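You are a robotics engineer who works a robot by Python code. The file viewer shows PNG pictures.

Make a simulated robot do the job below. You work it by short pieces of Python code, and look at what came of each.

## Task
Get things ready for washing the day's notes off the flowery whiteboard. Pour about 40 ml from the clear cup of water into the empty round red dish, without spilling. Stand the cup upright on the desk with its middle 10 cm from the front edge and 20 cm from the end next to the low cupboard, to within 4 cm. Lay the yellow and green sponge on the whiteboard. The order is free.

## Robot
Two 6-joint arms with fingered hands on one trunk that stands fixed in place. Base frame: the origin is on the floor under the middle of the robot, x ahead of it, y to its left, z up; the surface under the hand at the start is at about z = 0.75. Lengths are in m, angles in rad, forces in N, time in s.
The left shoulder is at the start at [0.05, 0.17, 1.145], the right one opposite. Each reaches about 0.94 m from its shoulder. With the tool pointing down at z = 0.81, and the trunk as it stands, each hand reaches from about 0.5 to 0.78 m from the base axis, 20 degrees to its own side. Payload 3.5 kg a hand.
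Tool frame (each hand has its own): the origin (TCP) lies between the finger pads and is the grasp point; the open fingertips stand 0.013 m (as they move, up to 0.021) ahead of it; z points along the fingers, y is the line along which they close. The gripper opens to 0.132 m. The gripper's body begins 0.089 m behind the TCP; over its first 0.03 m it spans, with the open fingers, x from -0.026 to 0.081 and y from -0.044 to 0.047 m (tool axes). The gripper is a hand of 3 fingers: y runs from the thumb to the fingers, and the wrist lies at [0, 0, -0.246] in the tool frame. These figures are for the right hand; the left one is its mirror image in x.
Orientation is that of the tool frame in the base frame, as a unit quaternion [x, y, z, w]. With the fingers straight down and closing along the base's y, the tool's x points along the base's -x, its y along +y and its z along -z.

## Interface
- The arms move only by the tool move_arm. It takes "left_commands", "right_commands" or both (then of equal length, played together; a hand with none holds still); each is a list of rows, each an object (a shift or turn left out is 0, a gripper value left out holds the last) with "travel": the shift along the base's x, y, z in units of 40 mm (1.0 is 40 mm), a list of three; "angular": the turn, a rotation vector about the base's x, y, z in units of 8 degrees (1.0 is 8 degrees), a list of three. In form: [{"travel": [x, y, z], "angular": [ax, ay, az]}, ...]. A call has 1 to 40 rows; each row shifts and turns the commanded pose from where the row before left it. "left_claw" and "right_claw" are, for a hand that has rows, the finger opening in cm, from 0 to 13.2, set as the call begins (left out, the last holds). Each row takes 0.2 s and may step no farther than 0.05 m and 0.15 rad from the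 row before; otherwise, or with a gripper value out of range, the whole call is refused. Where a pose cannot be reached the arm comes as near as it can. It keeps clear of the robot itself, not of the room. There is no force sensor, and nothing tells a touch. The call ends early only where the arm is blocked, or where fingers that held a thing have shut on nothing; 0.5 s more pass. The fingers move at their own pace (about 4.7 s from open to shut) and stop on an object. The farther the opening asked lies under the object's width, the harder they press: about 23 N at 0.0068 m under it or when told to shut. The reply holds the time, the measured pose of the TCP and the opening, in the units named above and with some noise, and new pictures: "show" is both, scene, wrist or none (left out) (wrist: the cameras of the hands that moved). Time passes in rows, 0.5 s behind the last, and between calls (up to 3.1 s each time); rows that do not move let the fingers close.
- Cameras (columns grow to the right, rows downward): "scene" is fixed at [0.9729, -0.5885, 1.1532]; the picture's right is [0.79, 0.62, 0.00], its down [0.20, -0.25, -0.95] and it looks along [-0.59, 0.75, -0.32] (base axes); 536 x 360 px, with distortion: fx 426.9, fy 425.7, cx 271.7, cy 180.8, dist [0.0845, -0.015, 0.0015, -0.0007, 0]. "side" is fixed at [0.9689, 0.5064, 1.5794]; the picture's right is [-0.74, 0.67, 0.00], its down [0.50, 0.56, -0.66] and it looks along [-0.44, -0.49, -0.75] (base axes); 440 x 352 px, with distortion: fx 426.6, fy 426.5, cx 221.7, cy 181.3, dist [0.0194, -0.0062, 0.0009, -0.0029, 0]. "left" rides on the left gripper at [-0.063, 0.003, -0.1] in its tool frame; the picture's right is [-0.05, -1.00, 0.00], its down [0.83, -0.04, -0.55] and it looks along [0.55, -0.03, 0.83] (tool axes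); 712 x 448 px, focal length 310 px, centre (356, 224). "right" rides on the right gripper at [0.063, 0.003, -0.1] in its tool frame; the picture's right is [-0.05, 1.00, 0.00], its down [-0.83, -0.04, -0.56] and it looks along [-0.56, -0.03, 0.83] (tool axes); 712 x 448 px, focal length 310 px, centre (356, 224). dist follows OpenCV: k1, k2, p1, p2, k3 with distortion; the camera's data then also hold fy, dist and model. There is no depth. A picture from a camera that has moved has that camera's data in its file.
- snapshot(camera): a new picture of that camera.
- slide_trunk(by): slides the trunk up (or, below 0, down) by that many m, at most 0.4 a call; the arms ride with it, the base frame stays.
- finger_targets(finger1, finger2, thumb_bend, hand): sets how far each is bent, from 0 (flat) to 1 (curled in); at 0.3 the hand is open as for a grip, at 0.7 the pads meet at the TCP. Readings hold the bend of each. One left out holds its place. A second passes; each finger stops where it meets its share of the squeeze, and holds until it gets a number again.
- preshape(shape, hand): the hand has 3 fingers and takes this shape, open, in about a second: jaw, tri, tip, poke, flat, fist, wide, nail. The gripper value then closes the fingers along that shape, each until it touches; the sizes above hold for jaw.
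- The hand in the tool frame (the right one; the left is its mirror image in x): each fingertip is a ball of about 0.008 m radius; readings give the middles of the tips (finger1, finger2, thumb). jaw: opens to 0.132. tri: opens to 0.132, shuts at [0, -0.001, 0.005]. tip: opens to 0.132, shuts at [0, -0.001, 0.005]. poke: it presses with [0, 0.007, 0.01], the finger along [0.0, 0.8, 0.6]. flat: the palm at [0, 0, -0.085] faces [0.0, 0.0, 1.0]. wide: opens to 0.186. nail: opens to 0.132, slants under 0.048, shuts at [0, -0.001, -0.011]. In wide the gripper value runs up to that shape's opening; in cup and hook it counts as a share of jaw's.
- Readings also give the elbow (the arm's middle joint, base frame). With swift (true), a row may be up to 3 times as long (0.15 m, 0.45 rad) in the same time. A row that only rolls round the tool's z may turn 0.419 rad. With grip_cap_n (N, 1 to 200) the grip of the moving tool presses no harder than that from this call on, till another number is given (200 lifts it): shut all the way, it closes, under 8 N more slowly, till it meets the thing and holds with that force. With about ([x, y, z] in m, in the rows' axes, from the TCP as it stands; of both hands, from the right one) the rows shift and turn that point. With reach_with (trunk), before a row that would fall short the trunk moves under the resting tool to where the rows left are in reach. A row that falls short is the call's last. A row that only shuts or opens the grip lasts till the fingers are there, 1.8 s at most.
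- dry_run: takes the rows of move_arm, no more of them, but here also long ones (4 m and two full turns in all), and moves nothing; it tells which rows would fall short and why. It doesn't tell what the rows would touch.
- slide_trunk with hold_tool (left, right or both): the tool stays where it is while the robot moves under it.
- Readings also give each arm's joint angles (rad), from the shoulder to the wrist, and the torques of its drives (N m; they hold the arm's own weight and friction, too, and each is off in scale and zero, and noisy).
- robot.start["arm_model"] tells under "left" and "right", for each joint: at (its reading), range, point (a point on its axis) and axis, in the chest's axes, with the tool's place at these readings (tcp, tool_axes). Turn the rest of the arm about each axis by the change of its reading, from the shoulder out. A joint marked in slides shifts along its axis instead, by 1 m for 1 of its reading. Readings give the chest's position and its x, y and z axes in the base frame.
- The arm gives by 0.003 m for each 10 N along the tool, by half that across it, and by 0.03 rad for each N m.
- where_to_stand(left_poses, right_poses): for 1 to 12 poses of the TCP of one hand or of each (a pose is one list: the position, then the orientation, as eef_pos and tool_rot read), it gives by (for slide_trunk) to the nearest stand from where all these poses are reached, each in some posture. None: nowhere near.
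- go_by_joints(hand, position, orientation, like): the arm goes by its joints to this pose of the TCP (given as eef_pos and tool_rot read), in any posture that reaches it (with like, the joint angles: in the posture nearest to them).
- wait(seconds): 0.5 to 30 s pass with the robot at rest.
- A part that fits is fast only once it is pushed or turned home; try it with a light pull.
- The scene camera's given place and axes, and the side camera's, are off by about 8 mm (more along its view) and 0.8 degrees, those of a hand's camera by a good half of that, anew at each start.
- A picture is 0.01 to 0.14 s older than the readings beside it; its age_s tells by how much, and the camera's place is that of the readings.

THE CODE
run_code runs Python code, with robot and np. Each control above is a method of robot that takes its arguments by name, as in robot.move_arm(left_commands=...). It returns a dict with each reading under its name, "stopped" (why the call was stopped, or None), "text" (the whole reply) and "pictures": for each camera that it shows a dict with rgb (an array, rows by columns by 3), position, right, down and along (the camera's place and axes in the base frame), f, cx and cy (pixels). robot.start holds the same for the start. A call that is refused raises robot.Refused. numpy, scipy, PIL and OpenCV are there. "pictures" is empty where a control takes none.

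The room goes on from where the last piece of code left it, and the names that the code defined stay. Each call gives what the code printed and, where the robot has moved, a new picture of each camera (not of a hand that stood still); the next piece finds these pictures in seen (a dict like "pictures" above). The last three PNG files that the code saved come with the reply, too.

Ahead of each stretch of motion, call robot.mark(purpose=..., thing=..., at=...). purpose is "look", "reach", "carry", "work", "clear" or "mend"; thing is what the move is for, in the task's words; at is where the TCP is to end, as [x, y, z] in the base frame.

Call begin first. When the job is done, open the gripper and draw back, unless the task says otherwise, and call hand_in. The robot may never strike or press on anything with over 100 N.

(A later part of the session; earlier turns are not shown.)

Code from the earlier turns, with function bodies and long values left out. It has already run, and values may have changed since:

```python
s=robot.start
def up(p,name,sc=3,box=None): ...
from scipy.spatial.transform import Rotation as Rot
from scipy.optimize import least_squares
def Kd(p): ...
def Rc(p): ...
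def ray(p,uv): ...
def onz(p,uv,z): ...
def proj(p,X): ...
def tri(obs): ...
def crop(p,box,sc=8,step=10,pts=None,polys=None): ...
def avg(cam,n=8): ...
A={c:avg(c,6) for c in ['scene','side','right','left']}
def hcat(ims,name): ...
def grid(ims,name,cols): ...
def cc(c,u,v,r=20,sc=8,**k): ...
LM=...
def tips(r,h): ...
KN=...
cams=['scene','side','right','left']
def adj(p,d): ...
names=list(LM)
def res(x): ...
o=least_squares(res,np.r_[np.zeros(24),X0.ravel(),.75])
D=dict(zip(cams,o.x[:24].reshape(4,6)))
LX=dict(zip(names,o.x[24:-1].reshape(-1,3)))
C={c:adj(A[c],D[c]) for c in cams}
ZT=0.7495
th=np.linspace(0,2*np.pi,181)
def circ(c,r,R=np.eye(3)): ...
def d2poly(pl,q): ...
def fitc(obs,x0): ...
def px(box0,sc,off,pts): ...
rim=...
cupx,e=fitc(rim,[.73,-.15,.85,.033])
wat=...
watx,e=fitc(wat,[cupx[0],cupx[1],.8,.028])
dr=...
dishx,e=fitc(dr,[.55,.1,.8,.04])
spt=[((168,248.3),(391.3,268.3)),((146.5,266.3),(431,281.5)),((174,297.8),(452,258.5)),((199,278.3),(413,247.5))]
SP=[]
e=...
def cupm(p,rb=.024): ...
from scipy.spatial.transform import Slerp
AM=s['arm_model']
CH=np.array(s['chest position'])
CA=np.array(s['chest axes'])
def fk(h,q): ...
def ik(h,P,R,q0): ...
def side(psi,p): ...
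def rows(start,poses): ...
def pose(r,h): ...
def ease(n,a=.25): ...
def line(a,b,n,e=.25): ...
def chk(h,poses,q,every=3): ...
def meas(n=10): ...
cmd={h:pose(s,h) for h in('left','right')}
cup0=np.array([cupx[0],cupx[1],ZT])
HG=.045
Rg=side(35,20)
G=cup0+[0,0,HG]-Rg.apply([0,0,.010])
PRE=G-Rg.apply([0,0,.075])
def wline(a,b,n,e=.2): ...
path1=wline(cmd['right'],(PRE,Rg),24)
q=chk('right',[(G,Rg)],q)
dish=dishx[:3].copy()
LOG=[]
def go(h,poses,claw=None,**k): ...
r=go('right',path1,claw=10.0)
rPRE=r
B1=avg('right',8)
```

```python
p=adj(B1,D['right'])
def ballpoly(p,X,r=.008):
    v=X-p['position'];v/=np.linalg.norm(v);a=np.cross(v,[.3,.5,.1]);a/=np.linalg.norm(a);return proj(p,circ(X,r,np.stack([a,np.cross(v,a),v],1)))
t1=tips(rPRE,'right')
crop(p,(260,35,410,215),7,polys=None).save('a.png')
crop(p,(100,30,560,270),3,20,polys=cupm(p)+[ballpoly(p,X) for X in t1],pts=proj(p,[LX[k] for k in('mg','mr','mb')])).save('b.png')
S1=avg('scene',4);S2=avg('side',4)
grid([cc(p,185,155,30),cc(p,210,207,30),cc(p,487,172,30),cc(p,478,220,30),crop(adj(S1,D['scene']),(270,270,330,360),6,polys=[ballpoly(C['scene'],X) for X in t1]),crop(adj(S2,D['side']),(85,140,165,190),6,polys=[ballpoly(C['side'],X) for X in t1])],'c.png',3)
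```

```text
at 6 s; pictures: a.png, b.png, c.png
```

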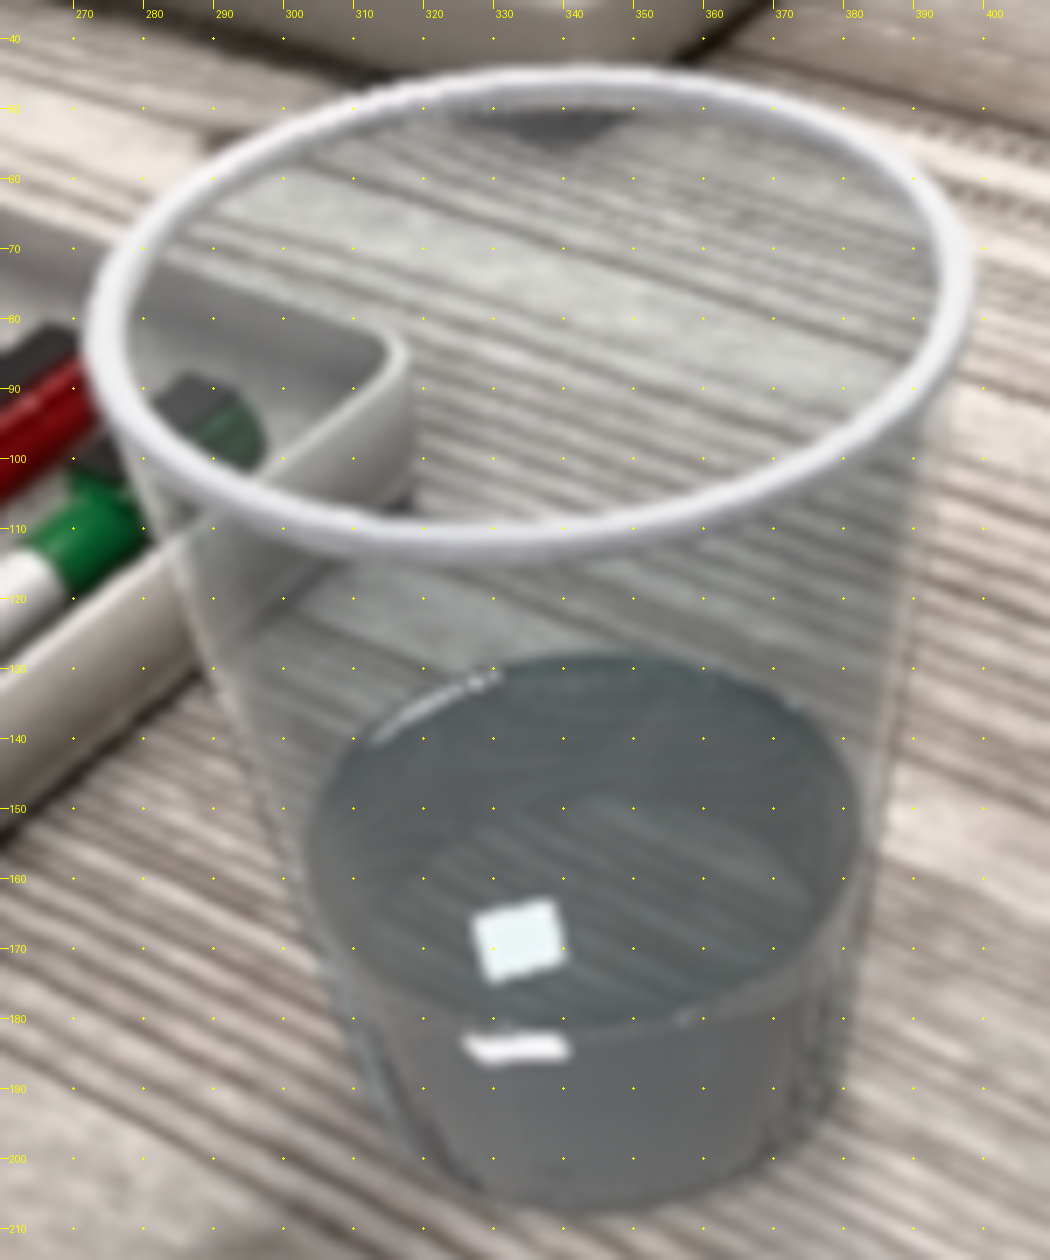

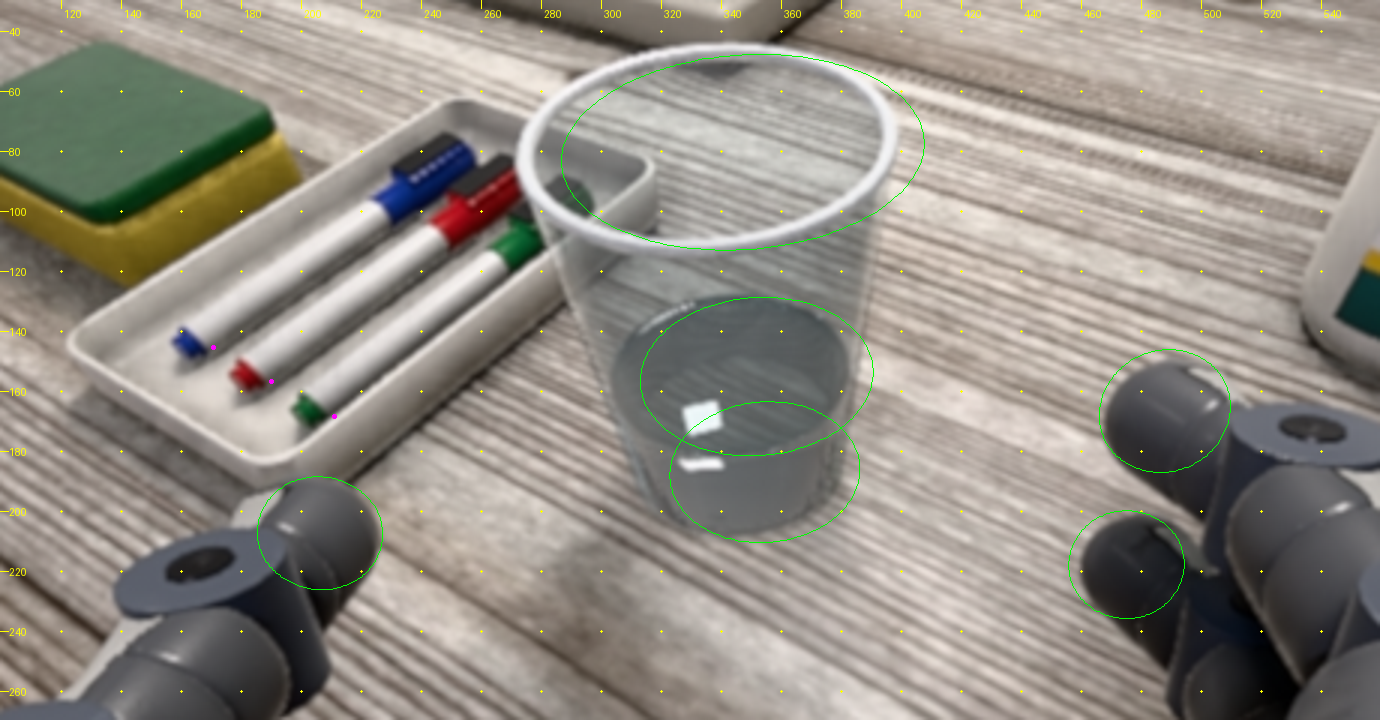

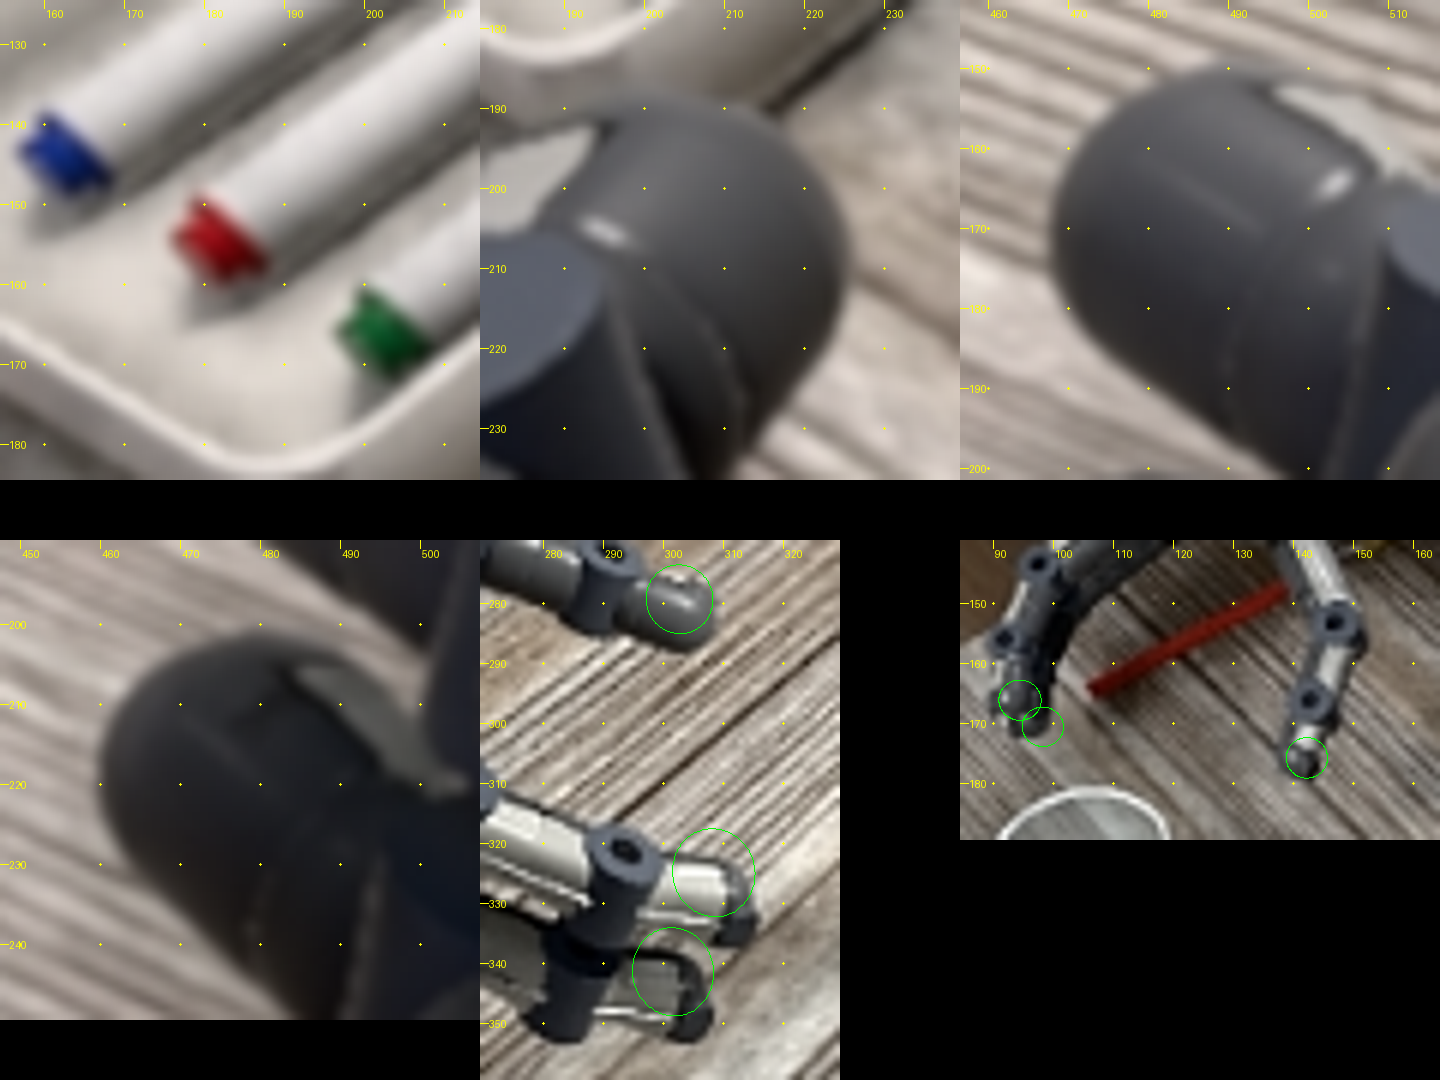

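```python
rim1=px((260,35),7,0,[(103,345),(125,270),(200,185),(310,122),(440,88),(570,78),(700,90),(820,128),(910,190),(957,275),(935,355),(860,430),(750,490),(610,532),(470,546),(340,532),(220,488),(135,420)])
wat1=px((260,35),7,0,[(305,860),(325,790),(370,735),(430,695),(510,665),(600,652),(700,662),(790,705),(845,765),(862,830),(835,915),(780,975),(690,1015),(600,1032),(480,1026),(390,990),(330,930)])
bot1=px((260,35),7,0,[(430,1165),(500,1202),(580,1216),(670,1208),(750,1178),(810,1135)])
sil1=px((260,35),7,0,[(160,555),(225,705),(290,880),(340,1010),(940,450),(912,640),(888,820),(862,1000)])
ballobs=[px((457,142),8,960,[(1230,68),(1150,90),(1085,145),(1052,235),(1068,320),(1110,375)]),
 [((x)/8-.5+448,(y-540)/8-.5+190) for x,y in[(270,635),(190,652),(125,700),(100,770),(120,850)]],
 px((180,177),8,480,[(700,98),(770,122),(825,180),(850,255),(832,335)])]
LM['mb']['r1']=(162.5,144.3);LM['mr']['r1']=(181.8,155);LM['mg']['r1']=(202.3,166.3);LM['knot2']['r1']=(516,28)
KN1=[('scene',2,(303,283)),('scene',0,(308.5,329.8)),('scene',1,(301.3,345.5)),('side',2,(141.5,175.8)),('side',0,(93.3,166))]
def move(pp,h): # small rigid error of the hand about its TCP
    R=Rot.from_rotvec(h[3:]);return lambda X:pp+h[:3]+R.apply(np.array(X)-pp),R
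def cammove(p,pp,h):
    f,R=move(pp,h);q=dict(p);q['position']=f(p['position'])
    for k in('right','down','along'):q[k]=R.apply(p[k])
    return q
def dpts(p,X,qs):
    pl=proj(p,X);return [d2poly(pl,np.array(q,float)) for q in qs]
def raycone(p,uv,base,axis,r0,r1,H):
    o,v=ray(p,uv);t=np.linspace(.03,.35,1500);X=o+t[:,None]*v-base;h=X@axis;rr=np.linalg.norm(X-h[:,None]*axis,axis=1);return (rr-(r0+(r1-r0)*h/H)).min()
PP=[pose(s,'right')[0],pose(s,'left')[0],pose(rPRE,'right')[0]]
nl=len(names)
def unpack(x):
    Dd=x[:24].reshape(4,6);Hh=x[24:42].reshape(3,6);g=x[42:56];X=x[56:].reshape(-1,3)
    Cc={c:adj(A[c],Dd[i]) for i,c in enumerate(cams)}
    Cc['right']=cammove(Cc['right'],PP[0],Hh[0]);Cc['left']=cammove(Cc['left'],PP[1],Hh[1]);Cc['r1']=cammove(adj(B1,Dd[2]),PP[2],Hh[2])
    return Dd,Hh,g,X,Cc
def res2(x):
    Dd,Hh,g,X,Cc=unpack(x);r=[]
    zt,cx,cy,H,rr,hw,rw,rb,rt,dx,dy,dz,drr,rball=g
    for i in range(4):
        r+=list(Dd[i,:3]/(np.array([.005,.005,.009])*(1 if i<2 else .55)))+list(Dd[i,3:]/(.009*(1 if i<2 else .55)))
    r+=list((Hh/np.array([.003]*3+[.006]*3)).ravel())
    for n,Xi in zip(names,X):
        for c,uv in LM[n].items(): r+=list((proj(Cc[c],Xi)[0]-uv)/(.5 if c!='r1' else 1.2))
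        if n in('knot','knot2','corner'): r.append((Xi[2]-zt)/.0005)
    for c,Xi,uv in KN:
        k=0 if Xi[1]<0 else 1;r+=list((proj(Cc[c],move(PP[k],Hh[k])[0](Xi))[0]-uv)/1.)
    tt=move(PP[2],Hh[2])[0](t1)
    for c,k,uv in KN1:r+=list((proj(Cc[c],tt[k])[0]-uv)/1.)
    for k in range(3):
        for uv in ballobs[k]:
            o_,v=ray(Cc['r1'],uv);r.append((np.linalg.norm(np.cross(tt[k]-o_,v))-rball)/.001)
    r.append((rball-.008)/.0005)
    for c,qs in zip(['scene','side','right','r1'],[a[1] for a in rim]+[rim1]): r+=list(np.array(dpts(Cc[c],circ([cx,cy,zt+H],rr),qs))/.5)
    for c,qs in zip(['scene','right','side','r1'],[a[1] for a in wat]+[wat1]): r+=list(np.array(dpts(Cc[c],circ([cx,cy,zt+hw],rw),qs))/.6)
    r+=list(np.array(dpts(Cc['r1'],circ([cx,cy,zt],rb),bot1))/1.5)
    r+=[raycone(Cc['r1'],uv,np.array([cx,cy,zt]),np.array([0,0,1.]),rb,rt,H)/.0008 for uv in sil1]
    for c,qs in zip(['scene','side','left'],[a[1] for a in dr]): r+=list(np.array(dpts(Cc[c],circ([dx,dy,dz],drr),qs))/.6)
    return np.array(r)
x0=np.r_[o.x[:24],np.zeros(18),ZT,cupx[:2],.085,.0322,.032,.026,.023,.032,dishx,.008,o.x[24:-1]]
import time;t0=time.time()
o2=least_squares(res2,x0,x_scale=.002,max_nfev=12);print(o2.cost,len(o2.fun),time.time()-t0)
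Dd,Hh,g,X,C2=unpack(o2.x);print(Dd);print(Hh);print(g)
cov=np.linalg.inv(o2.jac.T@o2.jac);print(np.sqrt(np.diag(cov))[42:56])
zt,cx,cy,H,rr,hw,rw,rb,rt=g[:9]
crop(C2['r1'],(260,35,410,215),7,polys=[proj(C2['r1'],circ([cx,cy,zt+a],b)) for a,b in[(H,rr),(hw,rw),(0,rb)]]).save('a.png')
q=dict(B1);im=B1['rgb'];q['rgb']=np.clip((im-75)*4,0,255);crop(q,(290,115,400,215),10).save('b.png')
```

```text
10662.179190576451 346 14.728678464889526
[[-0.0157 -0.0214  0.0022 -0.0235  0.0112  0.0438]
 [-0.0212  0.0038 -0.0055 -0.0004  0.0185  0.0398]
 [ 0.0164 -0.001   0.0031 -0.0068 -0.0686 -0.0602]
 [-0.003   0.0042  0.012  -0.0079 -0.0061  0.0175]]
[[-0.0162  0.0143  0.01    0.0518  0.0023 -0.0541]
 [ 0.0087  0.0073 -0.0099 -0.0124  0.0085 -0.0271]
 [ 0.007  -0.0162 -0.0069 -0.0102 -0.0028  0.1731]]
[ 0.7463  0.7512 -0.1381  0.0801  0.0312  0.028   0.0258  0.0237  0.032   0.551   0.1016  0.7851  0.0428  0.0096]
[0.0021 0.0018 0.0018 0.0007 0.0002 0.0006 0.0002 0.0005 0.0006 0.0019 0.0019 0.002  0.0003 0.0003]
at 6 s; pictures: a.png, b.png
```

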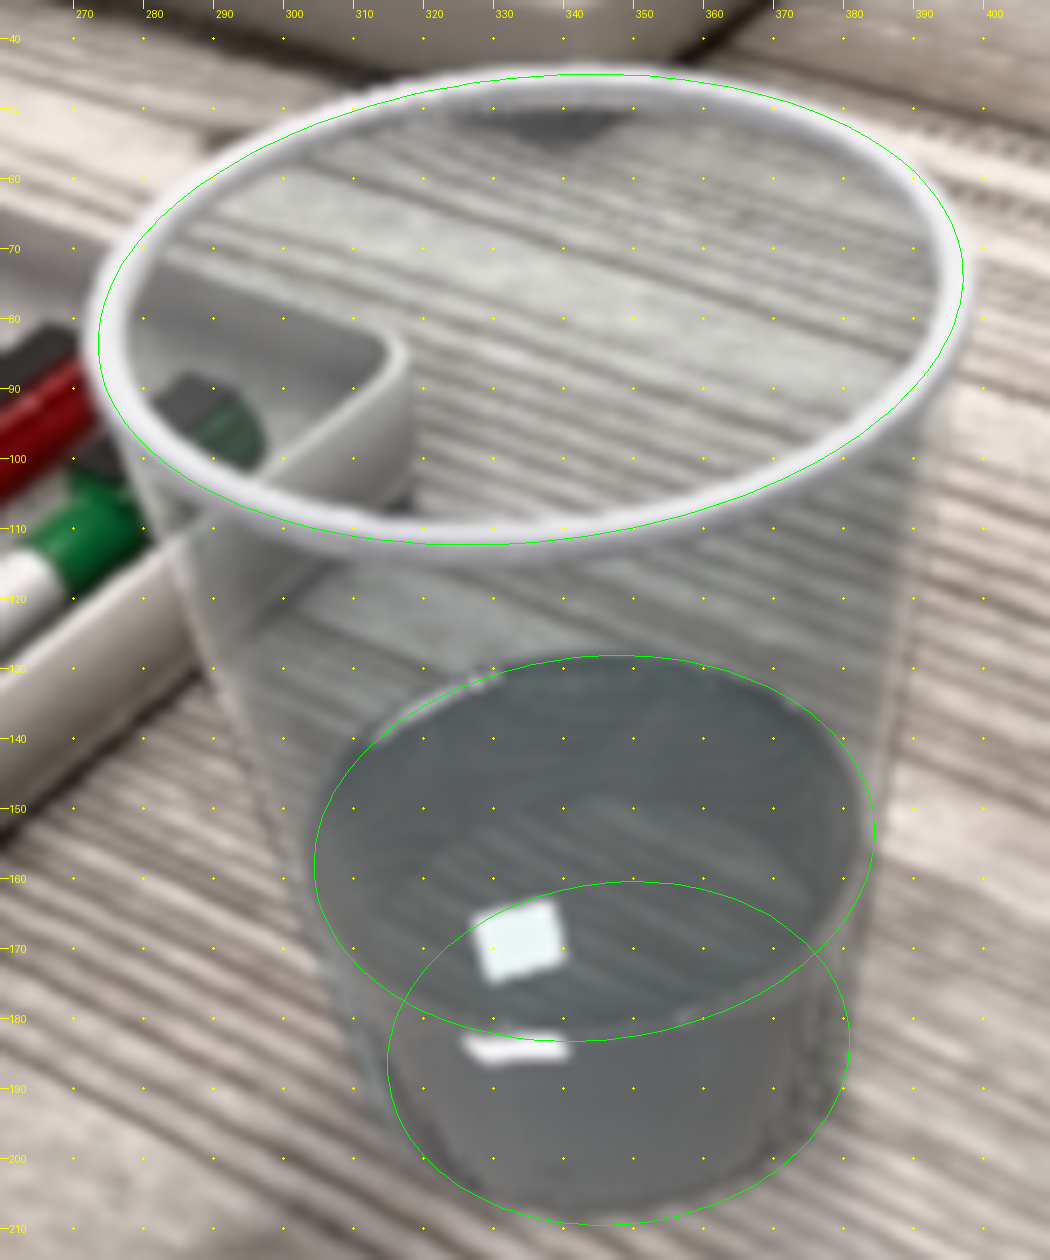

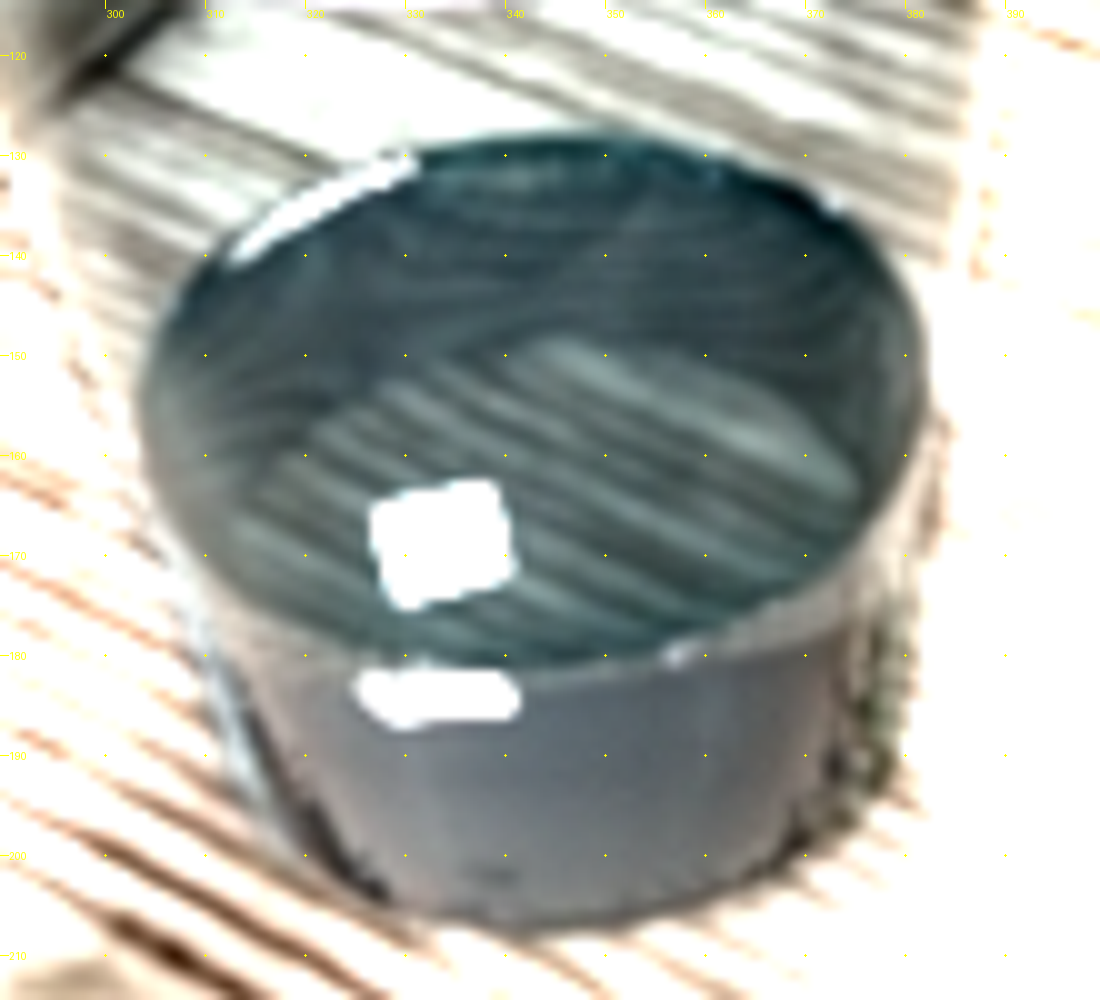

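```python
print(proj(adj(B1,D['right']),LX['knot2']));del LM['knot2']['r1']
o2=least_squares(res2,x0,x_scale=.002,max_nfev=12);print(o2.cost,len(o2.fun))
Dd,Hh,g,X,C2=unpack(o2.x);print(Dd);print(Hh);print(g)
cov=np.linalg.inv(o2.jac.T@o2.jac);print(np.sqrt(np.diag(cov))[42:56])
zt,cx,cy,H,rr,hw,rw,rb,rt=g[:9]
print(np.where(abs(o2.fun)>2)[0],o2.fun[abs(o2.fun)>2])
crop(C2['r1'],(260,35,410,215),7,polys=[proj(C2['r1'],circ([cx,cy,zt+a],b)) for a,b in[(H,rr),(hw,rw),(0,rb)]]).save('a.png')
```

```text
[[300.3568  56.9345]]
56.186546772739874 344
[[-0.0041 -0.0052  0.0115 -0.0006 -0.0052  0.0039]
 [-0.0004 -0.0025  0.0047 -0.0009 -0.0075 -0.0014]
 [ 0.0017  0.0022 -0.007  -0.003   0.005  -0.0009]
 [-0.0024  0.004   0.011  -0.0068 -0.0021  0.0006]]
[[ 0.0008  0.0006  0.0001  0.0069  0.0016  0.0027]
 [-0.0006  0.0025 -0.0003 -0.0006  0.0076 -0.0036]
 [ 0.0027 -0.0028 -0.0014 -0.0016  0.0052 -0.0011]]
[ 0.7497  0.7575 -0.1355  0.0849  0.0321  0.0312  0.0265  0.0243  0.0336  0.5511  0.0996  0.7964  0.0421  0.0078]
[0.0021 0.0018 0.0018 0.0007 0.0002 0.0006 0.0002 0.0005 0.0006 0.0019 0.0019 0.002  0.0003 0.0003]
[ 20 305] [2.2138 2.0078]
at 6 s; pictures: a.png
```

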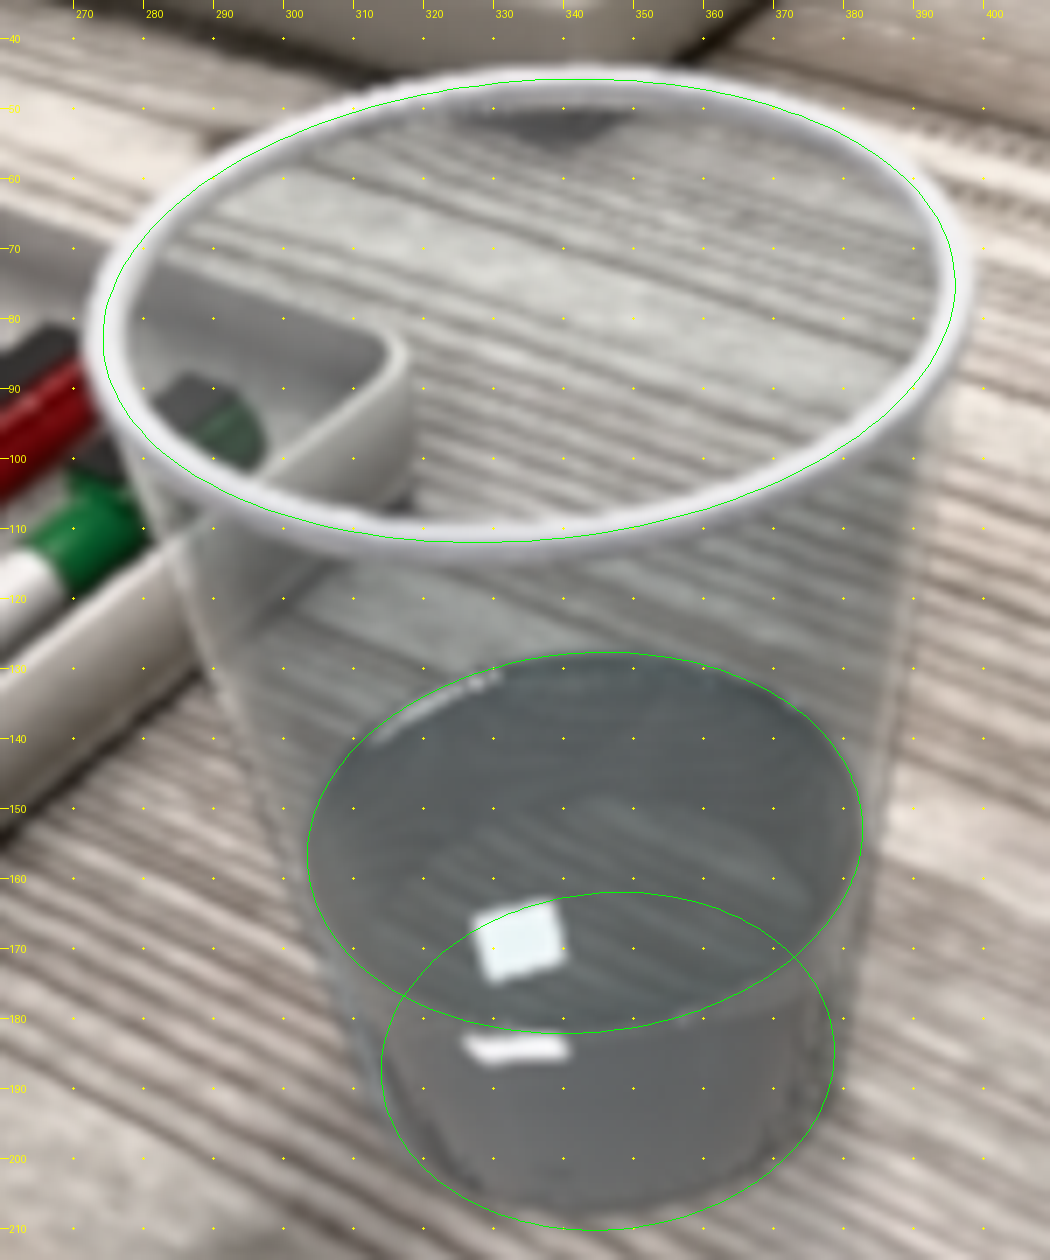

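```python
DR=Dd[2].copy();DL=Dd[3].copy();C.update({k:C2[k] for k in cams});ZT=zt;dish=g[9:12].copy();LX=dict(zip(names,X))
Pm,Rm=pose(rPRE,'right');Pt=Pm+Hh[2,:3];Rt=Rot.from_rotvec(Hh[2,3:])*Rm
delta=np.array([cx,cy,zt+HG])-(Pt+Rt.apply([0,-.001,.0035]));print(delta,Rt.inv().apply(delta))
G=cmd['right'][0]+delta
robot.mark(purpose='reach',thing='clear cup of water',at=[float(v) for v in G])
r=go('right',line(cmd['right'],(G,Rg),8,.35));rG0=r
B2=avg('right',8)
p=cammove(adj(B2,DR),pose(r,'right')[0],Hh[2])
crop(p,(170,10,550,330),4,20,polys=[proj(p,circ([cx,cy,zt+a],b)) for a,b in[(H,rr),(hw,rw),(0,rb)]]).save('a.png')
```

```text
[ 0.0608  0.0474 -0.0265] [ 0.0025 -0.0038  0.0814]
t 8.6 stopped None pos [ 0.7545 -0.136   0.7967] err [ 0.0008  0.0005 -0.0004] rot err deg [-0.33  0.32  0.22] w 0.0982 tips [[0.0124, 0.0572, 0.0043], [-0.0124, 0.0566, 0.0054], [0.0003, -0.0593, 0.0035]] q [0.19, 1.108, 0.0, 0.164, 1.541, -0.738, -0.307] chest [0.0005, 0.0009, 1.1436]
at 9 s; pictures: scene, right, side, a.png
```

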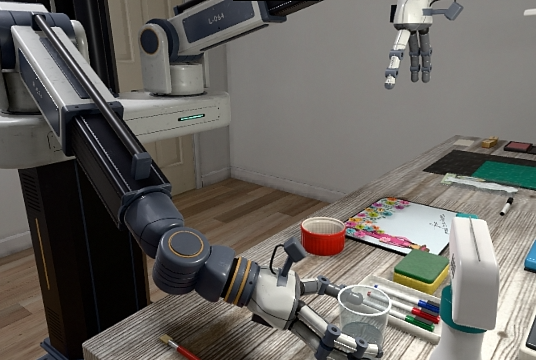

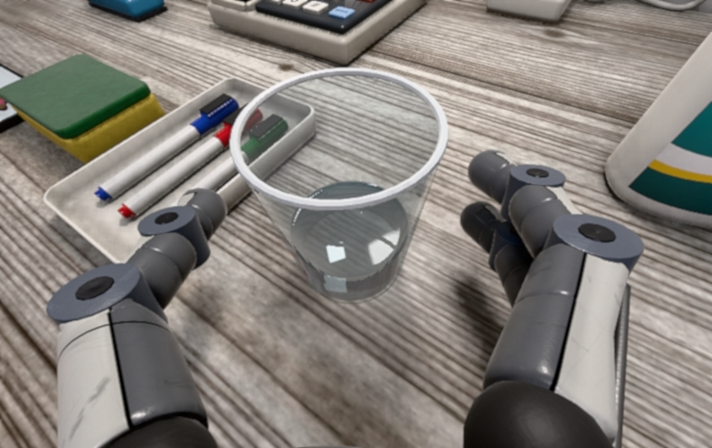

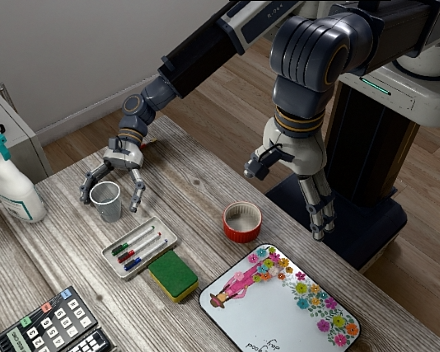

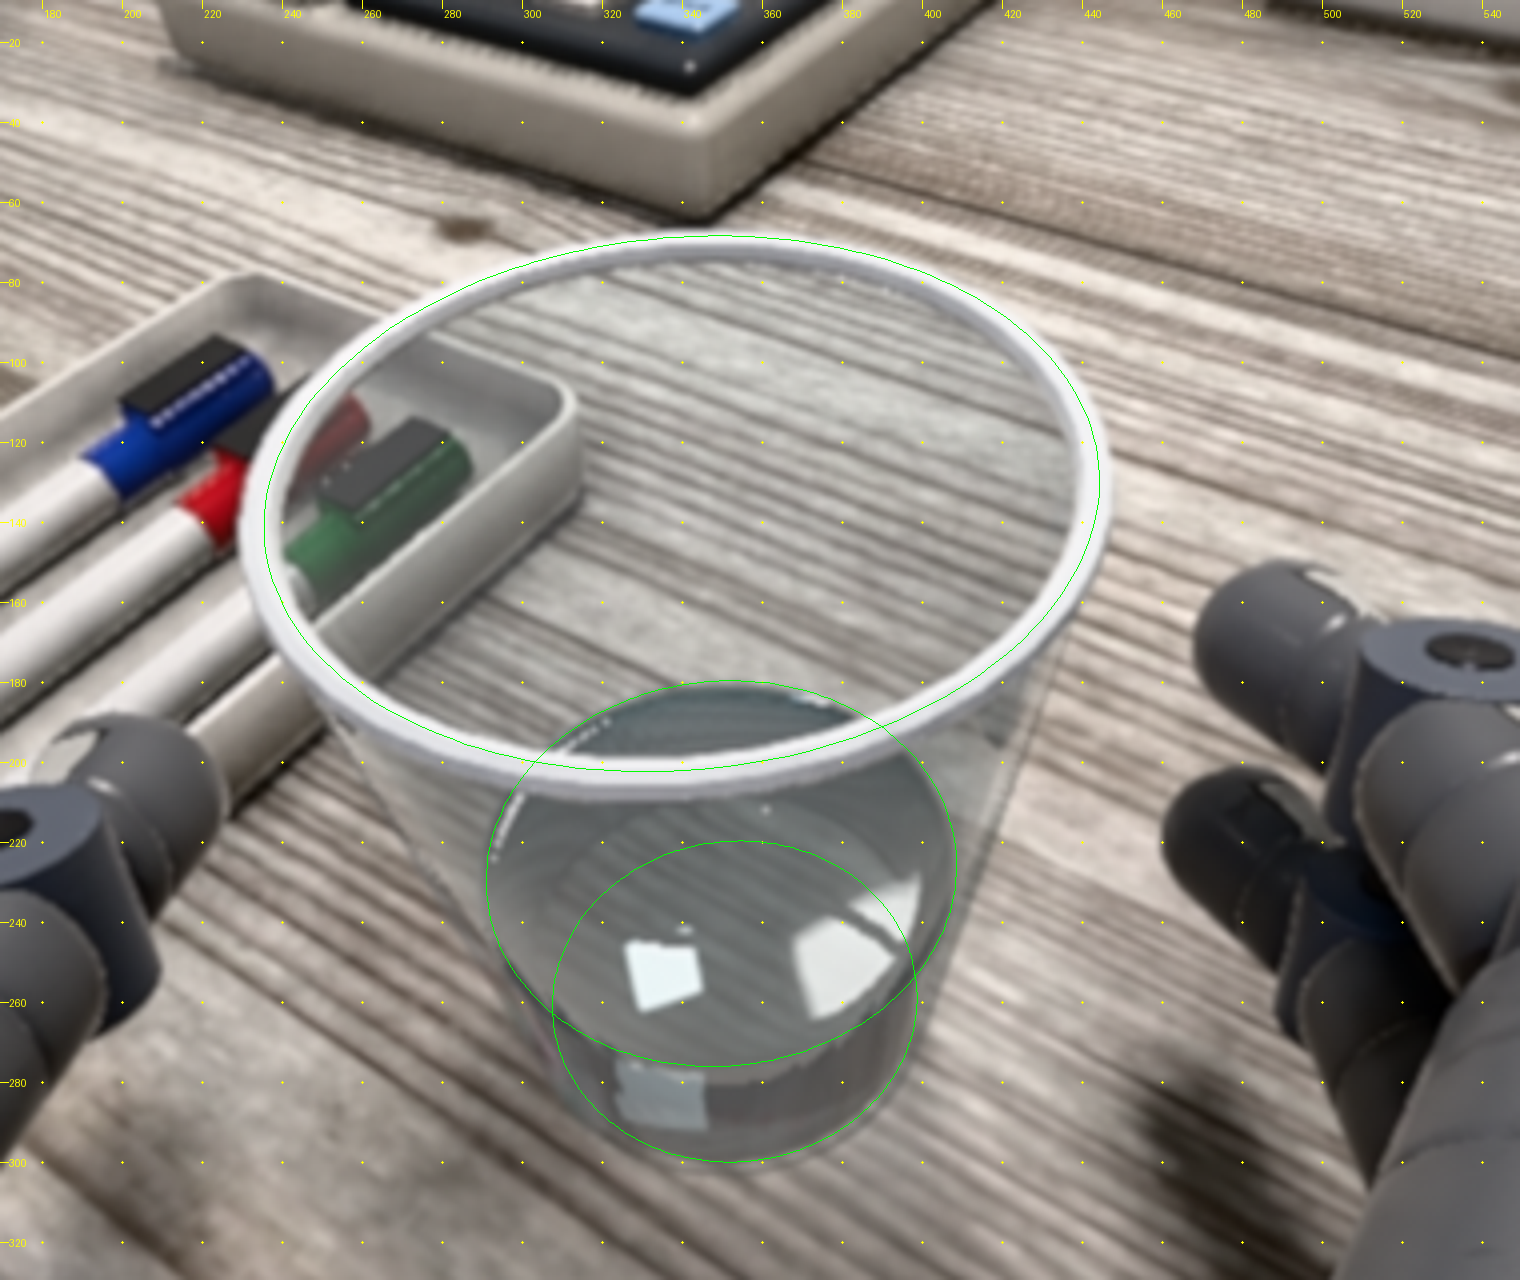

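```python
r=go('right',[cmd['right']]*8,claw=0,grip_cap_n=7);rG1=r
print(r['right_bend'])
B3=avg('right',8)
p=cammove(adj(B3,DR),pose(r,'right')[0],Hh[2])
crop(p,(170,10,550,330),4,20,polys=[proj(p,circ([cx,cy,zt+a],b)) for a,b in[(H,rr),(hw,rw),(0,rb)]]).save('a.png')
```

```text
t 12.3 stopped None pos [ 0.7535 -0.1366  0.7977] err [-0.0002 -0.0001  0.0006] rot err deg [-0.27  0.33  0.13] w 0.0537 tips [[0.0122, 0.0329, 0.0047], [-0.0121, 0.031, 0.0052], [0.0003, -0.0393, 0.0039]] q [0.19, 1.108, 0.0, 0.164, 1.541, -0.74, -0.307] chest [0.0005, 0.0009, 1.1436]
[0.55, 0.56, 0.52]
at 12 s; pictures: scene, right, side, a.png
```

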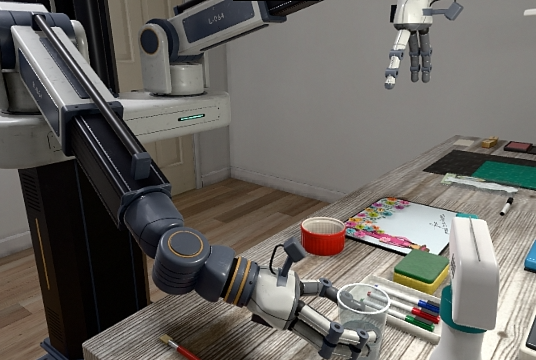

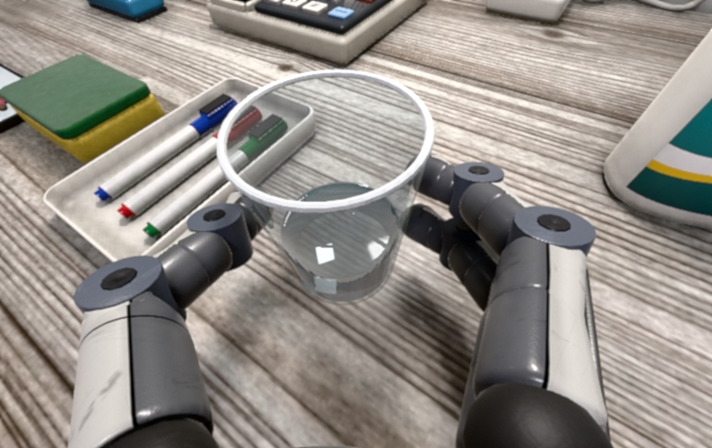

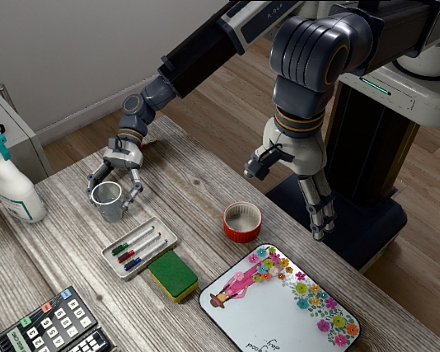

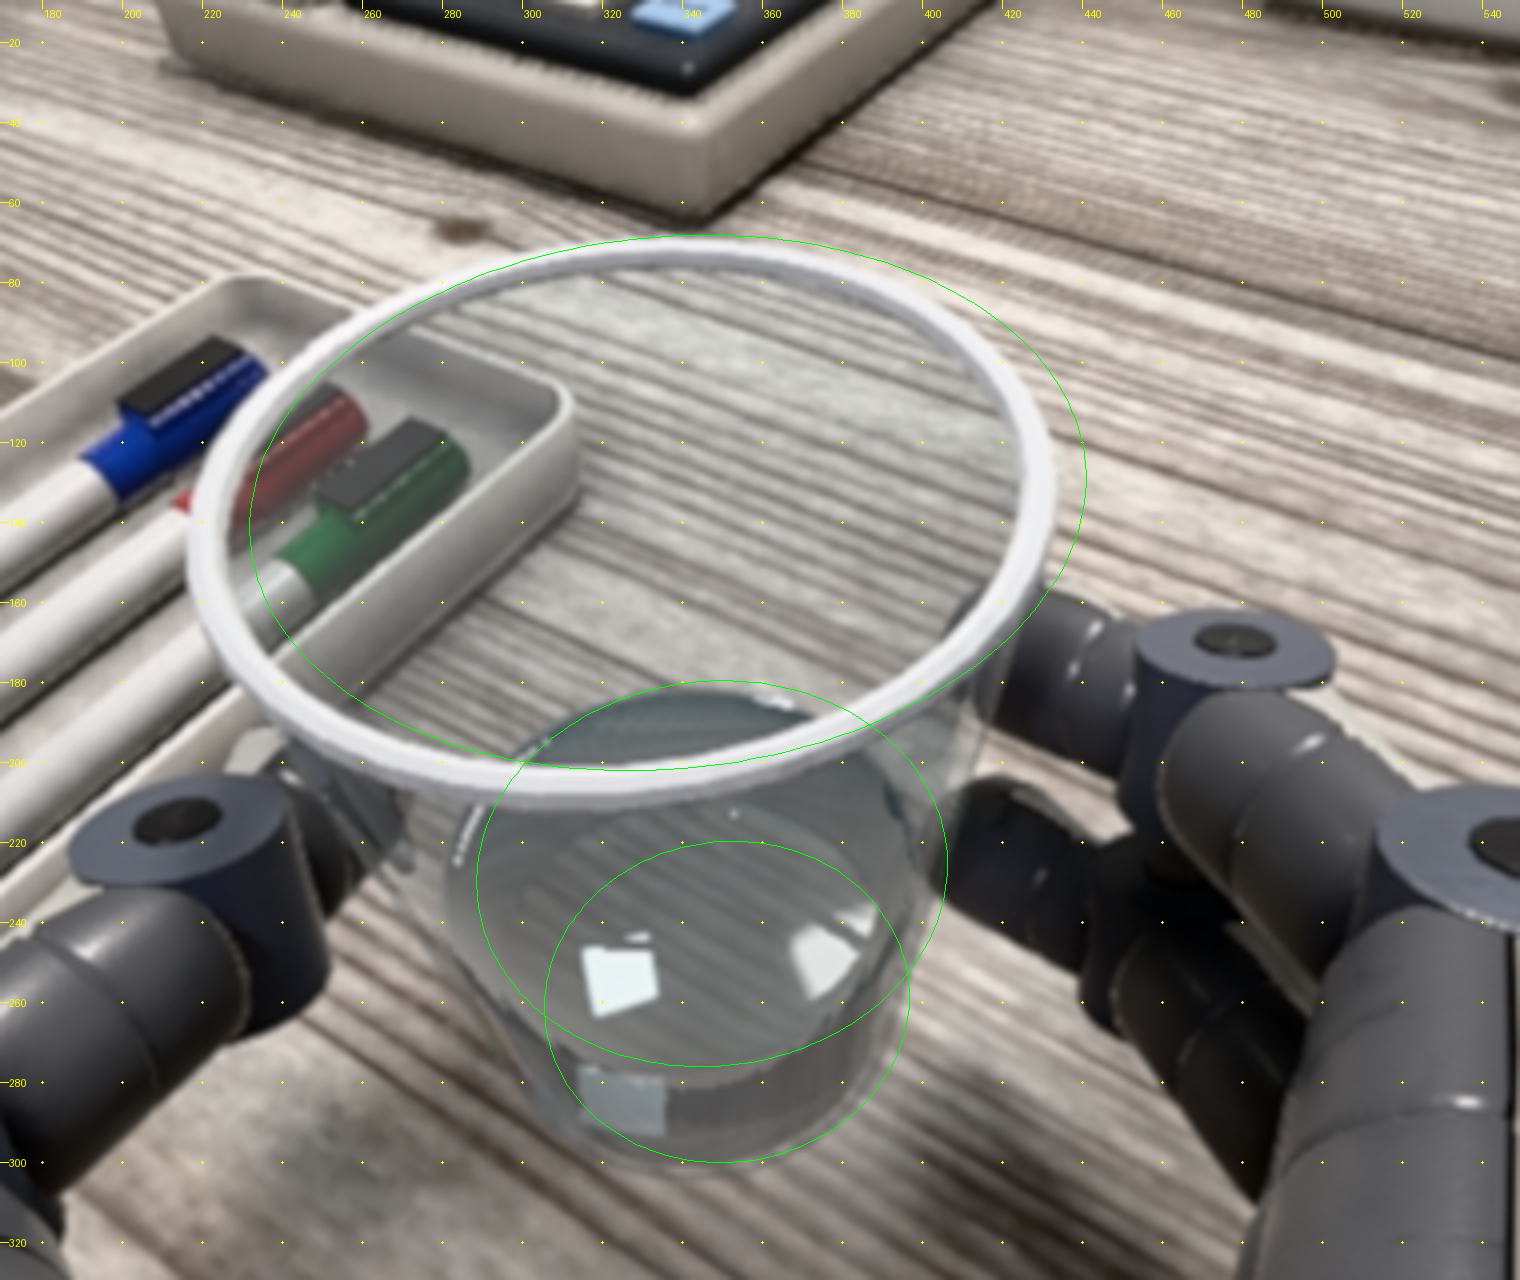

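```python
from scipy.ndimage import map_coordinates
# hand camera in the tool frame
def toolcam(P,r):
    p,R=pose(r,'right');q=adj(P,DR);Ri=R.inv()
    return dict(q,position=Ri.apply(q['position']-p),right=Ri.apply(q['right']),down=Ri.apply(q['down']),along=Ri.apply(q['along']))
tcs=[toolcam(a,b) for a,b in[(A['right'],s),(B1,rPRE),(B2,rG0),(B3,rG1)]]
for t in tcs:print(t['position'],t['along'],t['right'])
TC=dict(tcs[0]);
for k in('position','right','down','along'):TC[k]=np.mean([t[k] for t in tcs],0)
def frame(n):
    n=n/np.linalg.norm(n);a=np.cross([0,1,0],n);a/=np.linalg.norm(a);return np.stack([a,np.cross(n,a),n],1)
def rimfit(P,c,n,rad=.0321,fixn=False,w=22):
    im=np.asarray(P['rgb'],float);m=((im[...,2]-im[...,0]>-1.5)&(im[...,2]-im[...,1]>-.5)&(im.mean(2)>135)).astype(float)
    for it,ww in enumerate([w,12,10]):
        pl=proj(TC,circ(c,rad,frame(n)));tg=np.gradient(pl,axis=0);nn=np.c_[tg[:,1],-tg[:,0]];nn/=np.linalg.norm(nn,axis=1)[:,None];pts=[]
        sx=np.arange(-ww,ww+.01,.25)
        for a,b in list(zip(pl,nn))[1:-1:2]:
            v=map_coordinates(m,[a[1]+sx*b[1],a[0]+sx*b[0]],order=1)>.5
            e=np.diff(np.r_[0,v,0]);st,en=np.where(e>0)[0],np.where(e<0)[0]
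            if len(st):
                k=(en-st).argmax();L=(en-st)[k]*.25
                if 5<L<15 and st[k]>0 and en[k]<len(sx):pts.append(a+b*(sx[st[k]]+sx[en[k]-1])/2)
        F=frame(n)
        f=lambda x:np.r_[dpts(TC,circ(x[:3],rad,frame(F@[x[3],x[4],1])),pts),x[3:]*(1e4 if fixn else 0)]
        oo=least_squares(f,np.r_[c,0,0],x_scale=[.001]*3+[.02]*2,loss='cauchy',f_scale=.7);c=oo.x[:3];n=F@[oo.x[3],oo.x[4],1];n/=np.linalg.norm(n)
    print('rim',c,n,len(pts),np.median(abs(oo.fun)).round(2));return c,n,pts
Rtrue=Rot.from_rotvec(Hh[2,3:])*pose(rG0,'right')[1];n_up=Rtrue.inv().apply([0,0,1]);print('expected',n_up)
c2,n2,_=rimfit(B2,np.array([0,0,.0035])+n_up*.04,n_up)
c3,n3,pts=rimfit(B3,c2+[0,-.004,0],n2)
crop(B3,(170,10,550,330),3,20,pts=pts,polys=[proj(TC,circ(c3,.0321,frame(n3)))]).save('a.png')
# volume model
RI0,RI1,HF,HT=.0232,.0318,.0025,.0855
def rin(h):return RI0+(RI1-RI0)*h/HT
hs=np.linspace(HF,HT,800)
def vol(tilt,head=0,hf=HF):
    hs=np.linspace(hf,HT,800);t=np.radians(tilt);r=rin(hs);x=RI1-((HT-hs)*np.cos(t)+head)/np.sin(t);u=np.clip(x/r,-1,1)
    return np.mean(r*r*(np.arccos(u)-u*np.sqrt(1-u*u)))*(HT-hf)*1e6
def volup(h,hf=HF):
    hs=np.linspace(hf,h,200);return np.mean(np.pi*rin(hs)**2)*(h-hf)*1e6
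print('V0',volup(.0305),volup(.0312))
for t in range(56,84,2):print(t,[round(vol(t,h),1) for h in(0,.001,.002,.003)])
```

```text
[ 0.0653  0.0052 -0.1074] [-0.5586 -0.0272  0.829 ] [-0.0498  0.9988 -0.0008]
[ 0.0652  0.0066 -0.1091] [-0.5568 -0.0225  0.8303] [-0.0486  0.9988 -0.0055]
[ 0.0649  0.0033 -0.1098] [-0.5575 -0.021   0.8299] [-0.0474  0.9989 -0.0066]
[ 0.0642  0.0045 -0.1083] [-0.5571 -0.0214  0.8301] [-0.0455  0.999  -0.0048]
expected [ 0.9352 -0.0002 -0.3542]
rim [ 0.037  -0.0017 -0.0114] [ 0.9398  0.0052 -0.3416] 80 0.25
rim [ 0.0367 -0.0059 -0.0115] [ 0.9407  0.0045 -0.3392] 86 0.25
V0 54.42103749650007 55.94254086883098
56 [np.float64(79.0), np.float64(83.3), np.float64(87.6), np.float64(91.9)]
58 [np.float64(71.5), np.float64(75.9), np.float64(80.2), np.float64(84.7)]
60 [np.float64(63.9), np.float64(68.2), np.float64(72.6), np.float64(77.0)]
62 [np.float64(56.5), np.float64(60.7), np.float64(65.0), np.float64(69.4)]
64 [np.float64(49.2), np.float64(53.3), np.float64(57.5), np.float64(61.8)]
66 [np.float64(42.2), np.float64(46.2), np.float64(50.2), np.float64(54.4)]
68 [np.float64(35.6), np.float64(39.4), np.float64(43.3), np.float64(47.3)]
70 [np.float64(29.3), np.float64(32.9), np.float64(36.6), np.float64(40.5)]
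72 [np.float64(23.4), np.float64(26.8), np.float64(30.4), np.float64(34.1)]
74 [np.float64(18.0), np.float64(21.1), np.float64(24.5), np.float64(28.0)]
76 [np.float64(13.1), np.float64(15.9), np.float64(19.0), np.float64(22.3)]
78 [np.float64(8.7), np.float64(11.2), np.float64(14.0), np.float64(17.0)]
80 [np.float64(4.9), np.float64(7.1), np.float64(9.6), np.float64(12.3)]
82 [np.float64(1.9), np.float64(3.6), np.float64(5.7), np.float64(8.1)]
at 12 s; pictures: a.png
```

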